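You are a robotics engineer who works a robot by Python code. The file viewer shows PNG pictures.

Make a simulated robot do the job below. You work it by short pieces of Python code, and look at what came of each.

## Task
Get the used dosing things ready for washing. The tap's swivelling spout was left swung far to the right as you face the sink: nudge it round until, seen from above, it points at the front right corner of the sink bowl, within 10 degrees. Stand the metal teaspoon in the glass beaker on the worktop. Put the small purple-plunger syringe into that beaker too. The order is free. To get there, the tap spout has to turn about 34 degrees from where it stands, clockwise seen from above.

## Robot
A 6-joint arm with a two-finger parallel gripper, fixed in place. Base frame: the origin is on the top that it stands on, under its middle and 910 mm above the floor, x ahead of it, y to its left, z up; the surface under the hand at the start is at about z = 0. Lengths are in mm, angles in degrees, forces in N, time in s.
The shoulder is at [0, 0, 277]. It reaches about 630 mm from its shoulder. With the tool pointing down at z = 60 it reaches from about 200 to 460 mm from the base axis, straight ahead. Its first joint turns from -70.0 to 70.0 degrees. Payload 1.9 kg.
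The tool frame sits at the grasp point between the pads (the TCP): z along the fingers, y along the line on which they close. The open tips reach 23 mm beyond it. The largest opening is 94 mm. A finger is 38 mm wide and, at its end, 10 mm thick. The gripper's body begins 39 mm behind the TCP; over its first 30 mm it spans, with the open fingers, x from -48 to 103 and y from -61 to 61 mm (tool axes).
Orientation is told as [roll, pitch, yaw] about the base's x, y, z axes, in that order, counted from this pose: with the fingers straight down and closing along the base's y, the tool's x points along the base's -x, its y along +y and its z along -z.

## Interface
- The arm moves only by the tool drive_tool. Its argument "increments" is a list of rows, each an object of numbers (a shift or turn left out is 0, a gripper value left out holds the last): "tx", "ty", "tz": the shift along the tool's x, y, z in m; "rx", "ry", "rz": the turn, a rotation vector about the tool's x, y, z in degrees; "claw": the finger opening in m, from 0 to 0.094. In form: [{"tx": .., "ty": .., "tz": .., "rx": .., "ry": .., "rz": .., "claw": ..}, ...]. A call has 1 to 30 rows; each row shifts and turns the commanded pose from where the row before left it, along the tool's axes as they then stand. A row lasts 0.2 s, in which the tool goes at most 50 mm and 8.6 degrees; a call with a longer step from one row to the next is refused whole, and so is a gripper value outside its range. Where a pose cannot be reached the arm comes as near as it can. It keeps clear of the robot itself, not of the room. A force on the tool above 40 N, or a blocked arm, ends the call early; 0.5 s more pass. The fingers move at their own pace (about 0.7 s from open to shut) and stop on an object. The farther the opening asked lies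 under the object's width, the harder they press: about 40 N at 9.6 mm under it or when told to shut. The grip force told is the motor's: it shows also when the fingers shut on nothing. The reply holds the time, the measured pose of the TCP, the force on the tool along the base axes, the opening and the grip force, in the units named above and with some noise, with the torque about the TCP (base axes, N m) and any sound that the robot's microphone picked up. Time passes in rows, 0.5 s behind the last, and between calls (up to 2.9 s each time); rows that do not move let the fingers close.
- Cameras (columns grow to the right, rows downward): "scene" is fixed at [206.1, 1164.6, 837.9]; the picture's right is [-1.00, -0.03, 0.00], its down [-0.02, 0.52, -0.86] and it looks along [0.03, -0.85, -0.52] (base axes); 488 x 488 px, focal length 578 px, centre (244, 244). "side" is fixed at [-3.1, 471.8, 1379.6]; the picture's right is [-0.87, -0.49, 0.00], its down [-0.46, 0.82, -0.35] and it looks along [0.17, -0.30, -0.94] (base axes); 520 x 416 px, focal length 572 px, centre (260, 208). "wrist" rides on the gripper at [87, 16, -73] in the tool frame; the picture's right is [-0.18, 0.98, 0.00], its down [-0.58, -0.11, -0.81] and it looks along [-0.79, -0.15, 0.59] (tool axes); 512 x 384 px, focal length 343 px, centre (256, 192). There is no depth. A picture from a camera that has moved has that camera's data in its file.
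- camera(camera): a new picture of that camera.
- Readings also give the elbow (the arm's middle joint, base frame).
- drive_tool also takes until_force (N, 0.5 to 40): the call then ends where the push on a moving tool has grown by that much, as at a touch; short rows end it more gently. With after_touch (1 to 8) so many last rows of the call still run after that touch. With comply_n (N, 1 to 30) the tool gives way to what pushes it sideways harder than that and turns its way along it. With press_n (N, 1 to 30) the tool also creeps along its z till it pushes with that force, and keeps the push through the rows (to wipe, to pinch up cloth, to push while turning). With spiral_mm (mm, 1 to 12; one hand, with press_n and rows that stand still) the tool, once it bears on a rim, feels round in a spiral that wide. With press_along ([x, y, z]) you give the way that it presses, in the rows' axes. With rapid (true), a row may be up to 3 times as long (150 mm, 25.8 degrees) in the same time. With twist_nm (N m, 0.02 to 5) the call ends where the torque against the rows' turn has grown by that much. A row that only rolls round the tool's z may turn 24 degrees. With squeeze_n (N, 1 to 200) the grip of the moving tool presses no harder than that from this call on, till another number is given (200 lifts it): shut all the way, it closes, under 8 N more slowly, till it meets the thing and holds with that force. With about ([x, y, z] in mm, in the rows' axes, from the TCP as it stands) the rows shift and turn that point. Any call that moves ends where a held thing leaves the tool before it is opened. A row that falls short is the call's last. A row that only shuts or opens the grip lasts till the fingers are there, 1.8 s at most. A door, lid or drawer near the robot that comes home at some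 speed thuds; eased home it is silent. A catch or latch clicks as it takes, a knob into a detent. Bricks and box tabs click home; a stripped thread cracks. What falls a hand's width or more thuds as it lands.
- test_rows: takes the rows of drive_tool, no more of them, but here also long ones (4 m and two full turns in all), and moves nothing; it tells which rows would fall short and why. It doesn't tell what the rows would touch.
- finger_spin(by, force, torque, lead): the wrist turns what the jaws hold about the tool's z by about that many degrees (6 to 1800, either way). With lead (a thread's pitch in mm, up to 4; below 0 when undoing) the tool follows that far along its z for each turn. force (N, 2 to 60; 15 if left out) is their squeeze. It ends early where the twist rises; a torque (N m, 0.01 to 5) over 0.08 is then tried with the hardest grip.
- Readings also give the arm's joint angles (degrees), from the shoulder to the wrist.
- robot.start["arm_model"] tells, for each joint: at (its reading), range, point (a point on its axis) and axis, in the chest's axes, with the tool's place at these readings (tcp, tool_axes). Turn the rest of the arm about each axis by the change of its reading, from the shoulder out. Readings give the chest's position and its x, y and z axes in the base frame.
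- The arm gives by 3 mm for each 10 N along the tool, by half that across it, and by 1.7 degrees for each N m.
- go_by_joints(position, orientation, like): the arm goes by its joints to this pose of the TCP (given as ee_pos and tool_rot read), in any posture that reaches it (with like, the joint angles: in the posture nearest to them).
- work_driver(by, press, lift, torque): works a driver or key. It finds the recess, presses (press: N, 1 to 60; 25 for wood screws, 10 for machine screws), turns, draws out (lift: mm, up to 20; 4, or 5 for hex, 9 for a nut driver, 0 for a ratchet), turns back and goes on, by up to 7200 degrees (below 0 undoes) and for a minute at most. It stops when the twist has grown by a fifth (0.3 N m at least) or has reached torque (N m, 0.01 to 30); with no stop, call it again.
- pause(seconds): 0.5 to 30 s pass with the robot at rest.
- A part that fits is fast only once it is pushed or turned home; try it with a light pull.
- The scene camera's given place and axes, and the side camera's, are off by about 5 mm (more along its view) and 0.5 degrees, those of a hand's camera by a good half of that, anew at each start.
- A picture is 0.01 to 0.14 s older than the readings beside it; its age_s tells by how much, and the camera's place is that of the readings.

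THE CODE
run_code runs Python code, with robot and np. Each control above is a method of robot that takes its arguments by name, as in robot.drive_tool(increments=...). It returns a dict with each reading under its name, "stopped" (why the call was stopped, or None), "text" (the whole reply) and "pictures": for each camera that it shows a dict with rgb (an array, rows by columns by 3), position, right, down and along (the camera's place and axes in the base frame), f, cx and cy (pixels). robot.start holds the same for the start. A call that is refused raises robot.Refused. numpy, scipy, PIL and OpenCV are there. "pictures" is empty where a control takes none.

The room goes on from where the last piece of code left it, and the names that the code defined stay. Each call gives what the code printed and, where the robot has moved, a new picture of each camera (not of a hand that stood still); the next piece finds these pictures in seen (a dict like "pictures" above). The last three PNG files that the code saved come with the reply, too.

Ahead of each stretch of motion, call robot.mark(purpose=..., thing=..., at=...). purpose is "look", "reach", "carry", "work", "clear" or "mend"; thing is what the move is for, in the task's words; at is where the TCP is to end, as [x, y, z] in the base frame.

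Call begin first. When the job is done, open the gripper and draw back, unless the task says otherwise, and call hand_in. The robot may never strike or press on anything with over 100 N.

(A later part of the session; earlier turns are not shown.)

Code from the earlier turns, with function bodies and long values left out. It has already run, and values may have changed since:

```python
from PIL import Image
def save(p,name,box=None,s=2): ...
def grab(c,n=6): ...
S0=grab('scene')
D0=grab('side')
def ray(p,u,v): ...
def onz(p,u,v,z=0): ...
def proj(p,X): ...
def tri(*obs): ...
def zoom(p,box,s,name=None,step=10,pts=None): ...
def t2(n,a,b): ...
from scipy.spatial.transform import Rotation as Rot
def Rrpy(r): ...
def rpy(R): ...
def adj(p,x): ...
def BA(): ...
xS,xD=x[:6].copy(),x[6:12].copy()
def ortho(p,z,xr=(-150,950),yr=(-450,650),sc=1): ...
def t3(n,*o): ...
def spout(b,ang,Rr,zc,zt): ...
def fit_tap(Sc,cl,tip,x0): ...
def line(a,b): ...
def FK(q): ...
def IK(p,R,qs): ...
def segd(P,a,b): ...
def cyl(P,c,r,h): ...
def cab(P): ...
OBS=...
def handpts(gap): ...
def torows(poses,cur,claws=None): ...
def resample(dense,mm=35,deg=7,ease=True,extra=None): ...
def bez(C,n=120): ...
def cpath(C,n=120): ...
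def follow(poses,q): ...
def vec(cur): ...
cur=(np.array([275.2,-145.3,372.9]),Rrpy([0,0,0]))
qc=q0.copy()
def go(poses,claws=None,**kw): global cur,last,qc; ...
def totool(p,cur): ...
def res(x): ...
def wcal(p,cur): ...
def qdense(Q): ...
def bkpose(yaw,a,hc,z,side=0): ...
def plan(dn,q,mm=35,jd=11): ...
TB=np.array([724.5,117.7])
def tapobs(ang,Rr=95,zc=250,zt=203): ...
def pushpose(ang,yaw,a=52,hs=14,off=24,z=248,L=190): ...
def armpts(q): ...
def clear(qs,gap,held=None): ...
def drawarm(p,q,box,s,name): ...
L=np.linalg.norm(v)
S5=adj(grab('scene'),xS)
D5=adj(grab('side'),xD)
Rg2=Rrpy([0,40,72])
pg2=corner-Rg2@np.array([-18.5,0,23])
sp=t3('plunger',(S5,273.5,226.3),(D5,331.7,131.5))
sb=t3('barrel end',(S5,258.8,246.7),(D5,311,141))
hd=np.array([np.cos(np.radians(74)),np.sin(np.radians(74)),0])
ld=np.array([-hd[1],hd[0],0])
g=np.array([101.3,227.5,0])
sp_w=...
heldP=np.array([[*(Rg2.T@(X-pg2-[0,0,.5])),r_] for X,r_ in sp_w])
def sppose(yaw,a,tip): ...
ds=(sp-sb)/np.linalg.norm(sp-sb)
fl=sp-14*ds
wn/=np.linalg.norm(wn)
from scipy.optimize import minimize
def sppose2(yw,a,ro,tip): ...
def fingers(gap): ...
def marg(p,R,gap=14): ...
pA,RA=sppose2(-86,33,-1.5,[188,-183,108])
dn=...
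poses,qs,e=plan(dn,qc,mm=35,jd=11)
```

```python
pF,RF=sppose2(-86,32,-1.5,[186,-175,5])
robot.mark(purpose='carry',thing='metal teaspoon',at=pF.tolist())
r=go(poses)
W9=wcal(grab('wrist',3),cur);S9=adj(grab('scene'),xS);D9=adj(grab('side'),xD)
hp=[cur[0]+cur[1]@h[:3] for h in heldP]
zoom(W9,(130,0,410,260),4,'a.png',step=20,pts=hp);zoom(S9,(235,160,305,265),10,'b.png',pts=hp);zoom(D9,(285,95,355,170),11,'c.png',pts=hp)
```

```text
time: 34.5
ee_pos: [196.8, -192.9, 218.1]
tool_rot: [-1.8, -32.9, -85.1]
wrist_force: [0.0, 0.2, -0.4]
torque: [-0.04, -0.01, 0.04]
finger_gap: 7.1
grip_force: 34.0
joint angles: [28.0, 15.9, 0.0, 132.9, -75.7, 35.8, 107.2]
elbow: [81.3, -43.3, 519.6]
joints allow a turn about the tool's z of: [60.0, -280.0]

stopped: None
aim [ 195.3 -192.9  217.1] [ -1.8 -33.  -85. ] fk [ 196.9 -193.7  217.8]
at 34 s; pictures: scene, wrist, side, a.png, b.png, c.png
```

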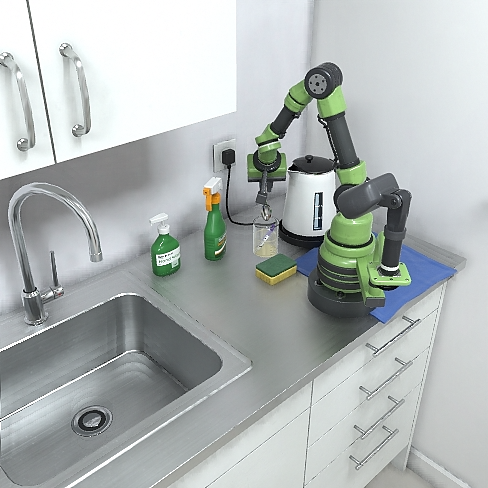

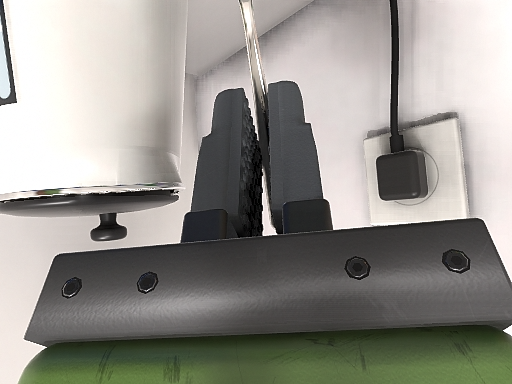

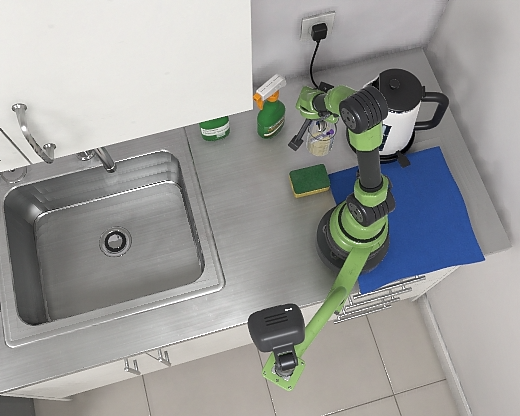

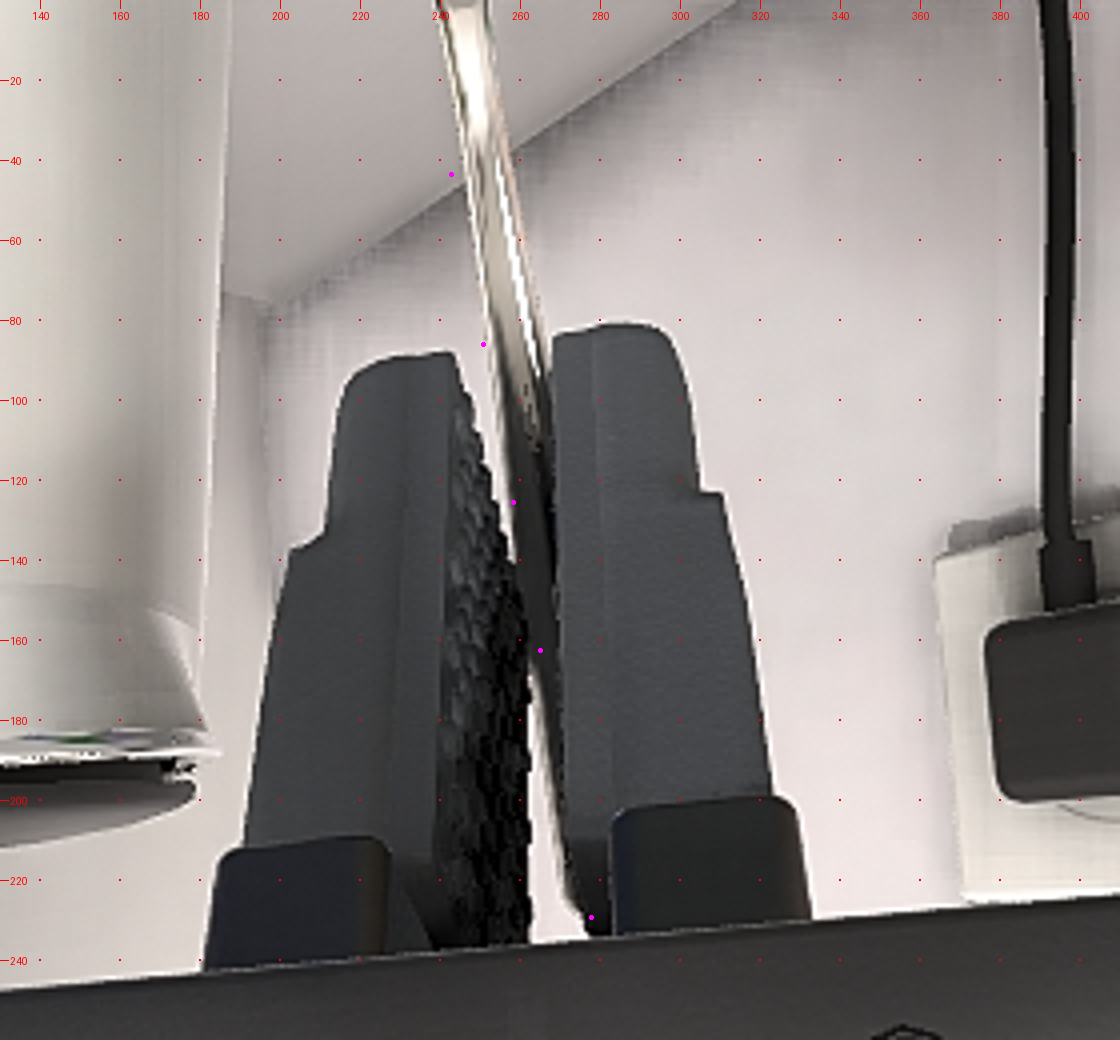

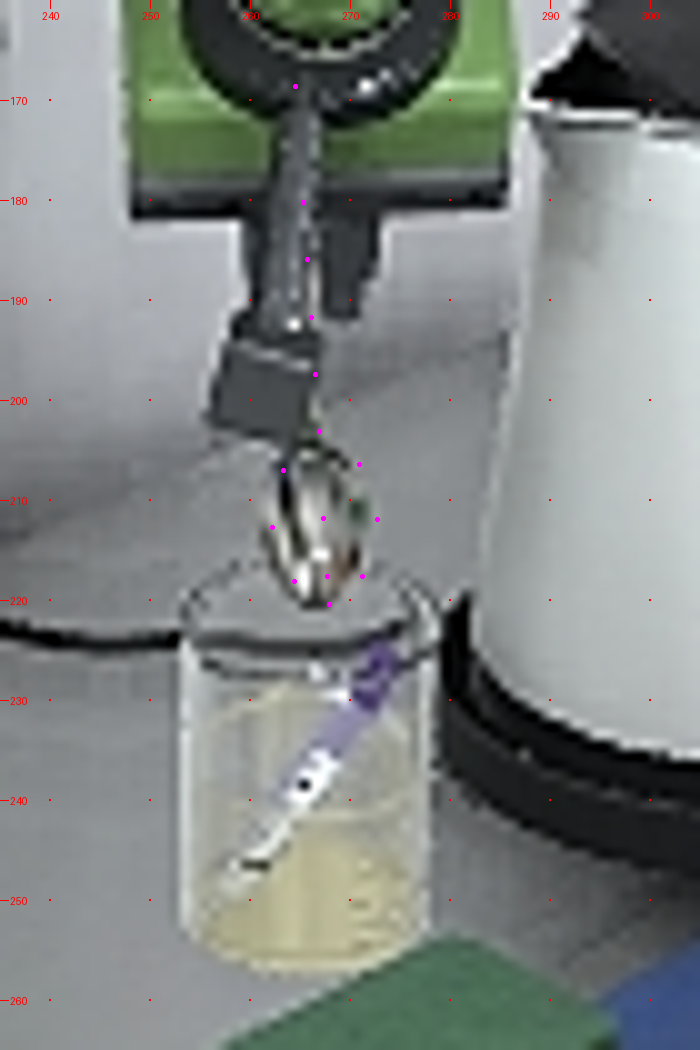

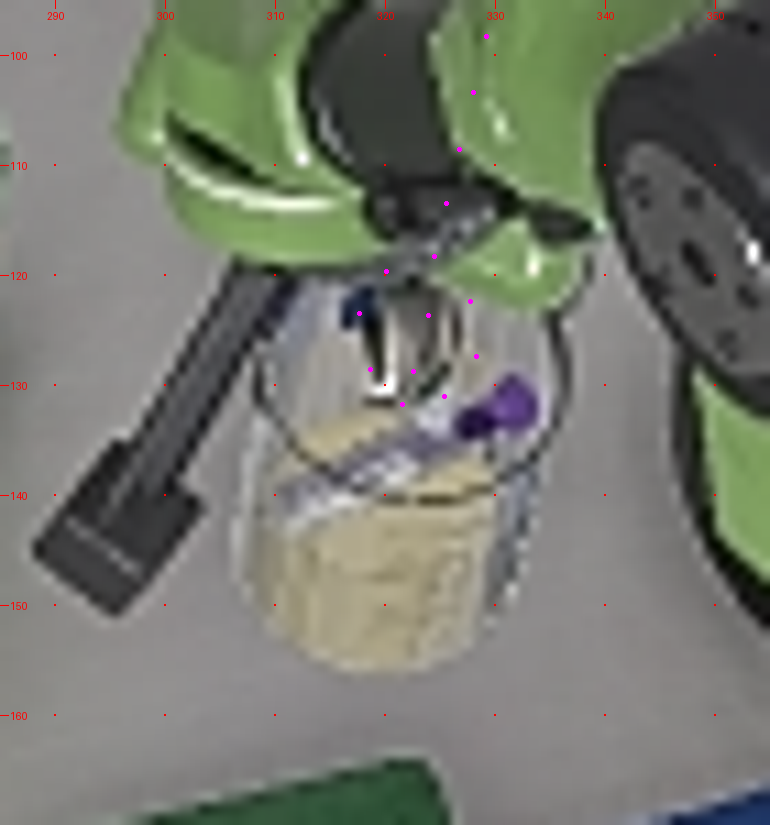

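```python
s_=np.linalg.norm(heldP[:,[0,2]]-heldP[-2,[0,2]],axis=1);s_[-1]*=-1;heldP[:,1]+=s_/107*2.2
way=[(100,33.5,187.5,-182),(82,35,187,-180),(60,35,186.5,-177.5),(40,34.5,186,-176),(22,33,185.7,-175),(11,32.3,185.5,-174.7),(6,32,185.5,-174.6),(3.5,32,185.5,-174.5)]
poses=[sppose2(-86,a,-2.5,[x,y,z]) for z,a,x,y in way]
for p,R in poses: print(p,marg(p,R,13))
qs,e=follow(poses,qc);print(qs[-1],e,clear(qs,13),robot.test_rows(increments=torows(poses,cur))['text'])
assert e<1 and min(marg(p,R,13).min() for p,R in poses)>1.5
robot.mark(purpose='carry',thing='metal teaspoon',at=poses[-1][0].tolist())
r=go(poses,until_force=3)
W10=wcal(grab('wrist',3),cur);S10=adj(grab('scene'),xS);D10=adj(grab('side'),xD)
hp=[cur[0]+cur[1]@h[:3] for h in heldP]
zoom(W10,(130,0,410,260),4,'a.png',step=20);zoom(S10,(235,190,305,270),11,'b.png',pts=hp[:1]);zoom(D10,(285,95,355,170),11,'c.png',pts=hp[:1])
```

```text
[ 194.4 -191.   209.2] [13.5 37.4 83.8]
[ 193.8 -186.1  191.4] [ 8.8 25.3 65.8]
[ 193.3 -183.6  169.4] [ 6.5 14.9 43.9]
[ 192.8 -183.1  149.3] [ 5.   9.3 24.5]
[ 192.7 -184.9  131.1] [ 4.2  6.3 10.6]
[ 192.6 -186.   120. ] [3.9 5.9 6. ]
[ 192.6 -186.4  114.9] [3.9 4.3 3.8]
[ 192.6 -186.3  112.4] [3.8 3.7 1.8]
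[  26.9   41.     0.   137.8 -124.6   36.6  163.9] 8.510161622643147e-08 {'spray': (40, 7), 'kettle': (36, 4), 'sponge': (65, 7), 'beaker': (2, 7), 'syr': (19, 7)} every row is in reach
time: 39.2
ee_pos: [193.7, -186.5, 111.6]
tool_rot: [-3.1, -31.9, -84.2]
wrist_force: [0.5, -0.8, 0.1]
torque: [0.01, 0.02, 0.04]
finger_gap: 7.1
grip_force: 33.8
joint angles: [26.9, 40.9, 0.0, 137.5, -124.0, 36.3, 163.1]
elbow: [167.4, -85.4, 453.7]
joints allow a turn about the tool's z of: [10.0, -330.0]

stopped: None
aim [ 192.6 -186.3  112.4] [ -2.9 -32.  -84.4] fk [ 193.8 -186.7  113. ]
at 39 s; pictures: scene, wrist, side, a.png, b.png, c.png
```

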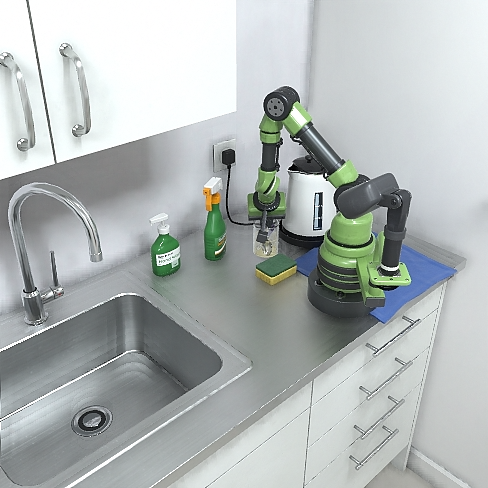

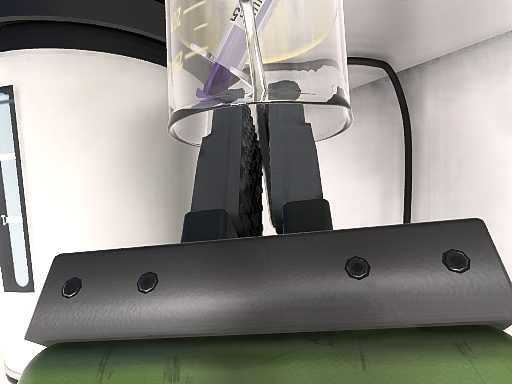

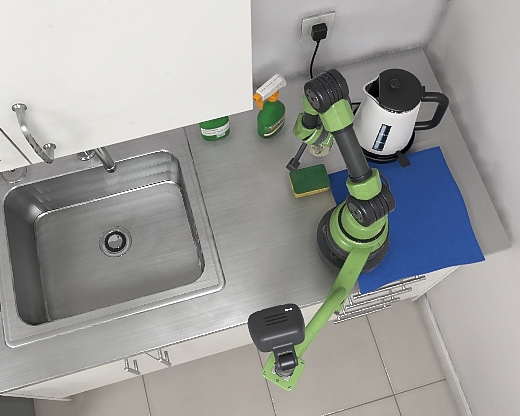

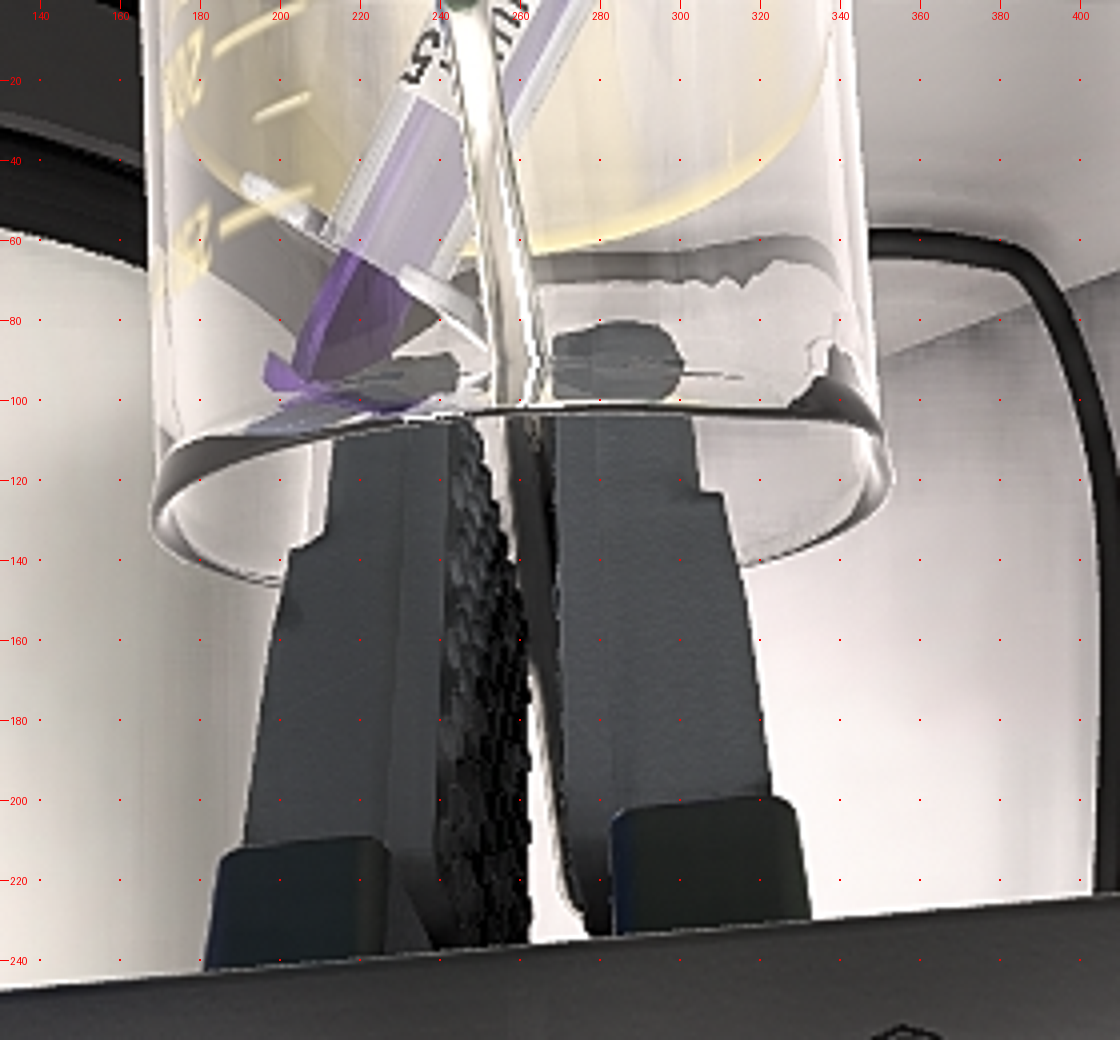

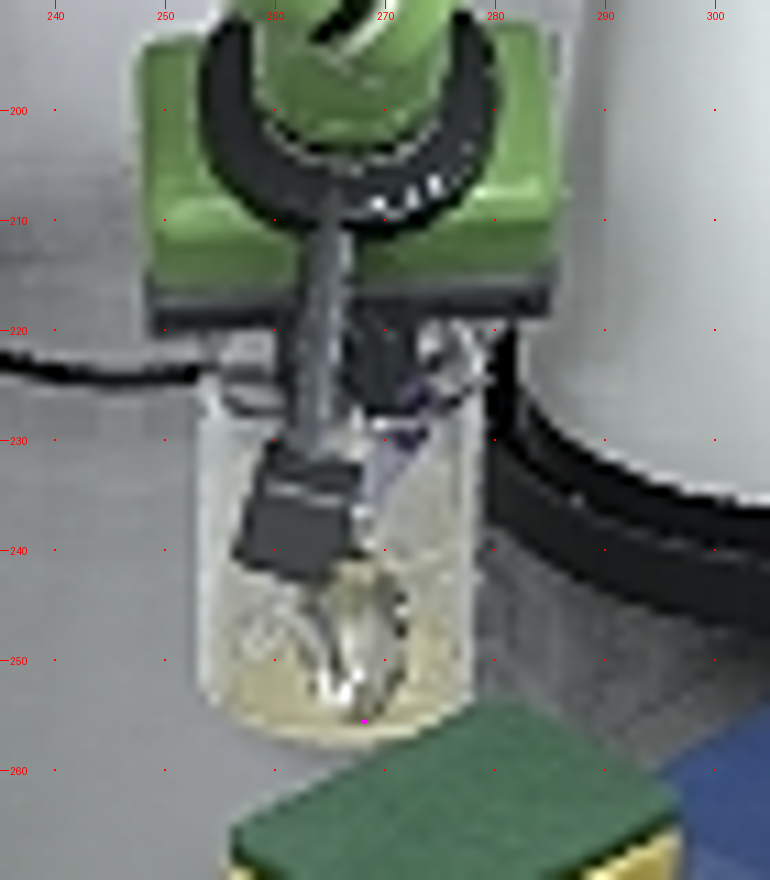

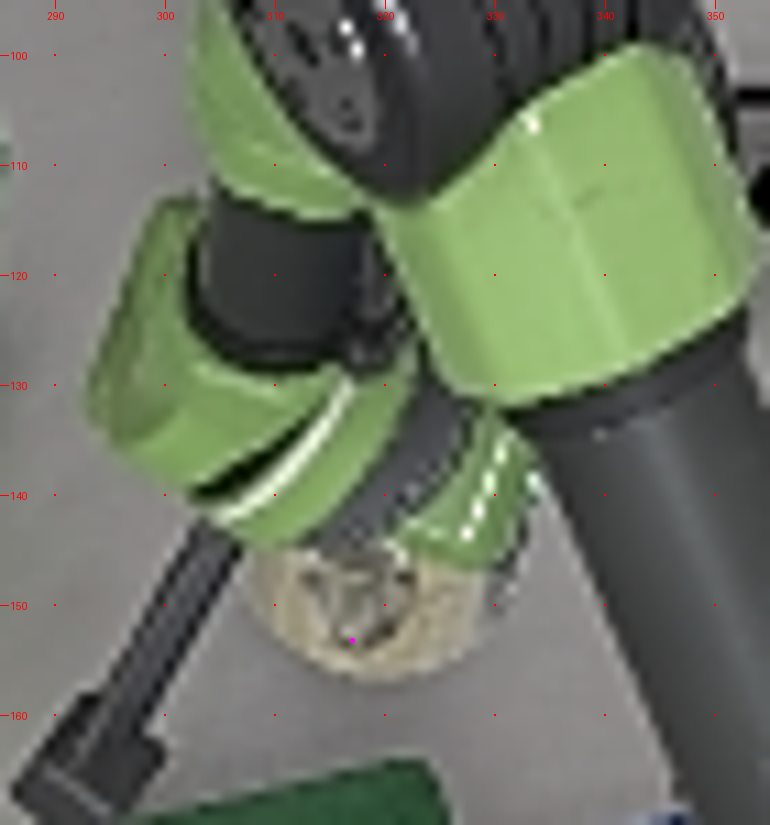

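```python
p1=cur[0]+[0,-2.5,0.5];R1=cur[1];e1=rpy(R1)
pe=np.array([205,-120,215.])
dn=cpath([[*p1,*e1],[*(p1+[0,0,55]),*e1],[*(p1+[4,25,85]),*e1],[*pe,0,-25,-80]],50)
pl,qs,e=plan(dn,qc,mm=25);n=len(pl)
poses=[(p1,R1)]*3+pl;claws=[14]*3+[14]*3+list(np.linspace(14,70,n-2)[1:])
print(e,clear(qs[:3],14),clear(qs[3:],70),[p.round().tolist() for p,R in pl])
robot.mark(purpose='clear',thing='metal teaspoon',at=pe.tolist())
r=go(poses,claws)
S11=adj(grab('scene'),xS);D11=adj(grab('side'),xD)
zoom(S11,(235,185,305,270),11,'a.png');zoom(D11,(285,95,355,170),11,'b.png')
```

```text
6.549923410487448e-09 {'spray': (42, 0), 'kettle': (32, 1), 'beaker': (7, 0), 'syr': (26, 0)} {'spray': (44, 0), 'kettle': (50, 0), 'beaker': (50, 0)} [[193.0, -189.0, 121.0], [193.0, -187.0, 139.0], [194.0, -181.0, 158.0], [195.0, -173.0, 175.0], [198.0, -160.0, 191.0], [201.0, -143.0, 204.0], [204.0, -128.0, 212.0], [205.0, -120.0, 215.0]]
time: 41.9
ee_pos: [206.3, -120.5, 215.0]
tool_rot: [0.2, -25.1, -80.0]
wrist_force: [0.2, -0.7, -0.2]
torque: [-0.01, -0.03, -0.02]
finger_gap: 70.2
grip_force: 0.0
joint angles: [14.7, 10.9, 0.0, 137.3, -58.8, 35.0, 99.7]
elbow: [68.7, -18.1, 524.8]
joints allow a turn about the tool's z of: [70.0, -270.0]

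stopped: None
aim [ 205. -120.  215.] [ -0. -25. -80.] fk [ 206.2 -120.4  215.4]
at 42 s; pictures: scene, wrist, side, a.png, b.png
```

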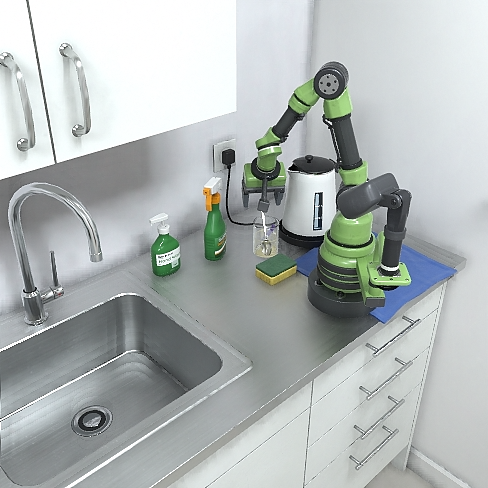

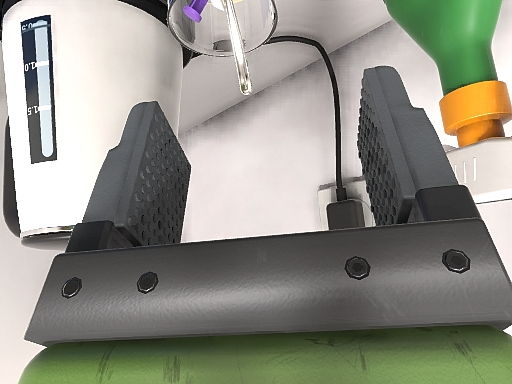

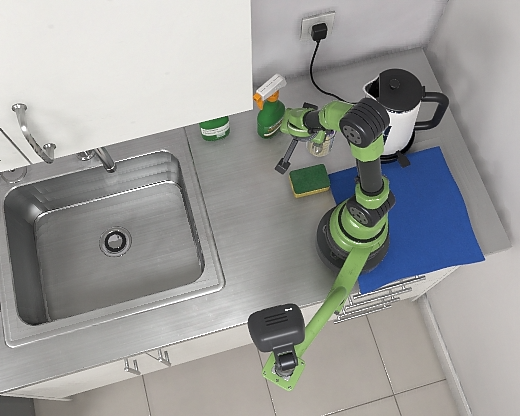

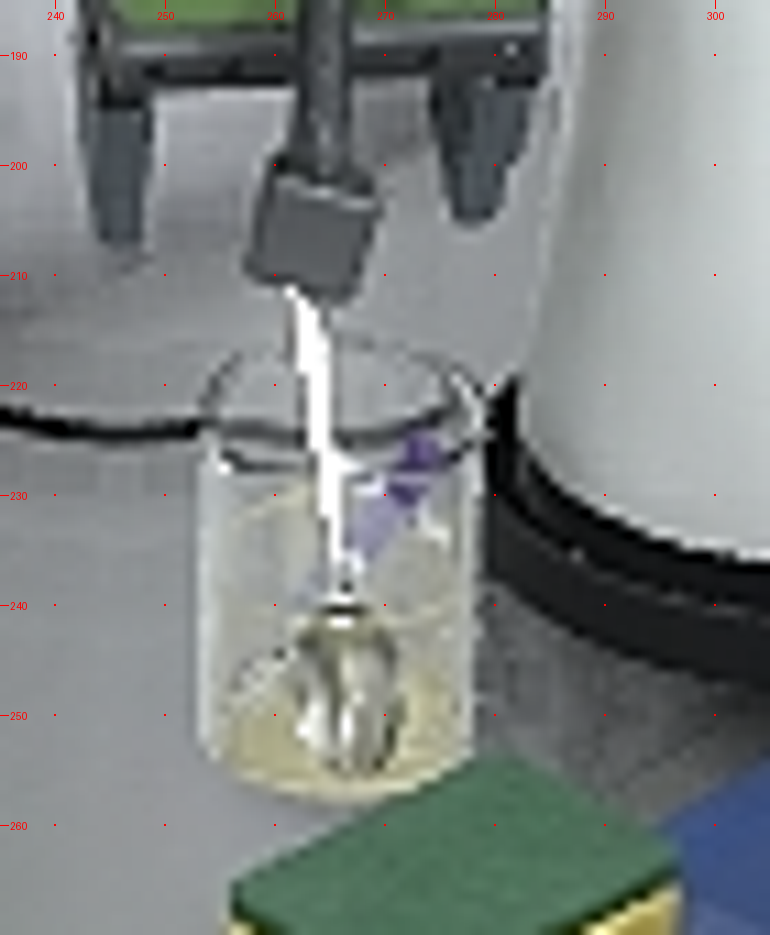

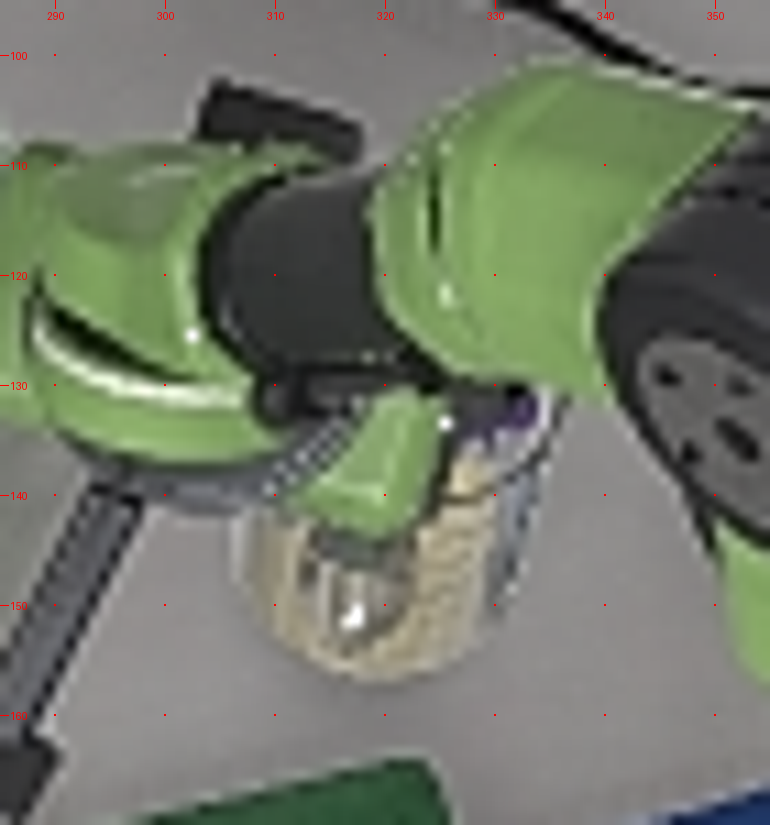

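```python
W11=wcal(grab('wrist',2),cur)
top=t3('spoon end',(S11,262.5,211),(W11,247,95));bot=t3('spoon tip',(S11,267.5,255.3),(D11,316.7,153.8));d=top-bot
print('length',np.linalg.norm(d),'lean',np.degrees(np.arccos(d[2]/np.linalg.norm(d))))
v=onz(S11,96.5,259.5,205)[:2]-TB;print('spout',np.degrees(np.arctan2(v[1],v[0])))
zoom(S11,(0,160,160,340),5,'a.png',pts=spout(TB,162.1,L/2,256,205)[::-20])
df=lambda a,b:Image.fromarray(np.clip(np.abs(a['rgb'].astype(int)-b['rgb'])*3,0,255).astype(np.uint8))
df(S11,S0).resize((976,976)).save('b.png');df(D11,D0).resize((1040,832)).save('c.png')
```

```text
spoon end [202.1 -29.1 223.8] [6.5, 6.5]
spoon tip [ 186.4 -172.     5.6] [1.0, 1.0]
length 261.3181501745612 lean 33.39666600443765
spout 162.58825294986548
at 42 s; pictures: a.png, b.png, c.png
```

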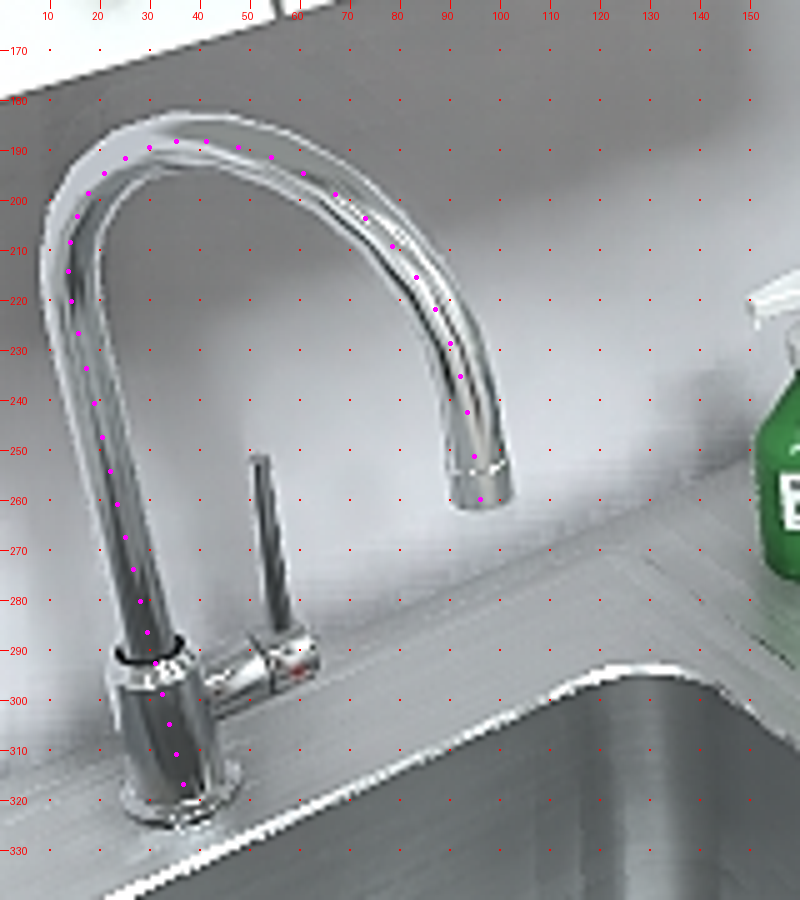

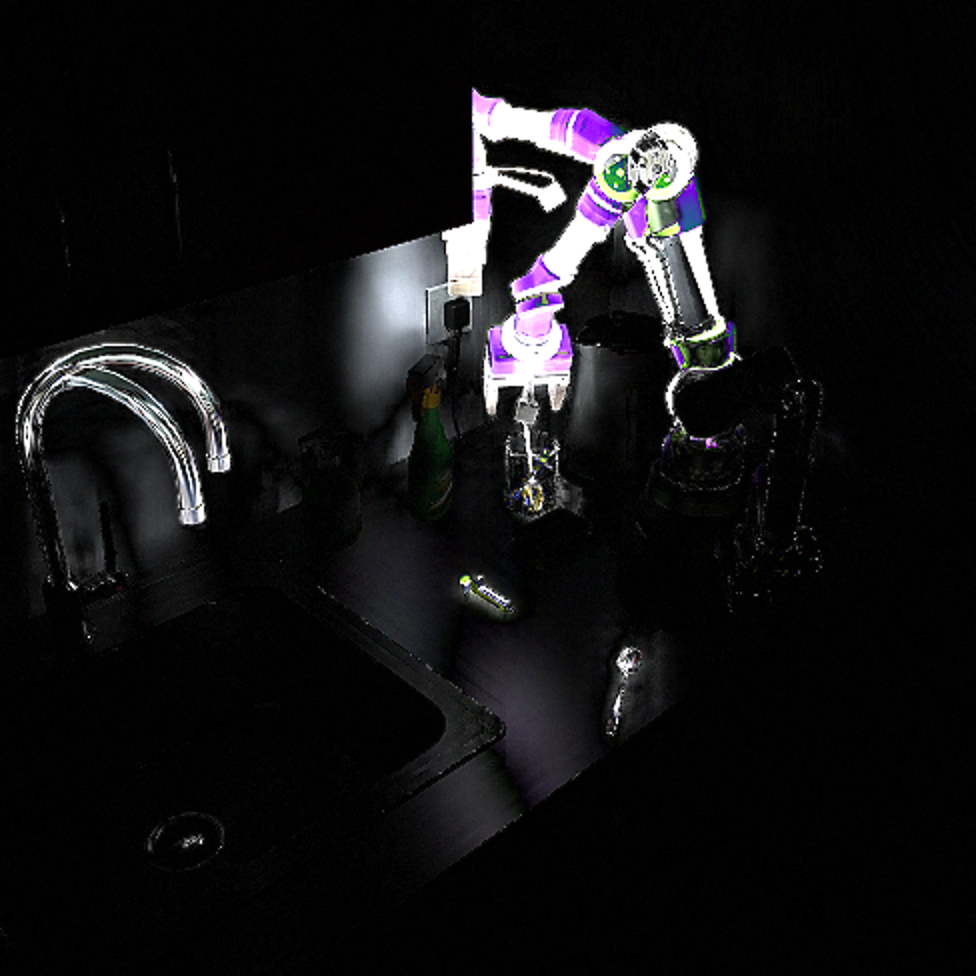

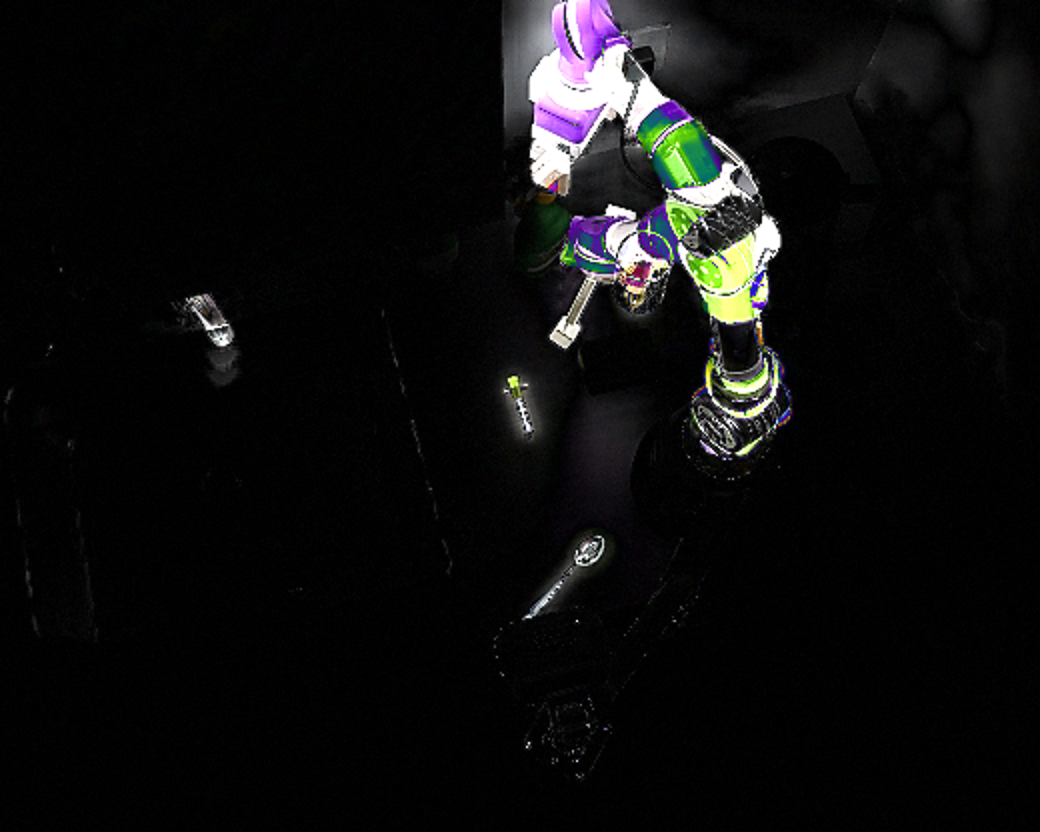

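```python
o,dd=ray(W11,247,95);b=dd@(o-bot);c=(o-bot)@(o-bot)-138**2
for t in(-b-np.sqrt(b*b-c),-b+np.sqrt(b*b-c)):
    X=o+t*dd;print(X,proj(S11,X),'lean',np.degrees(np.arccos((X-bot)[2]/138)),'to TCP',np.linalg.norm(X-cur[0]))
```

```text
[ 204.7 -212.8  136.1] [261.9 205.8] lean 18.910722508276695 to TCP 121.78820261617165
[ 205.7 -254.1  114.8] [261.6 205.9] lean 37.66721824413749 to TCP 167.40582854749985
at 42 s; pictures: none, as the robot has not moved
```

Request:
hand_in()

```text
Handed in.
```

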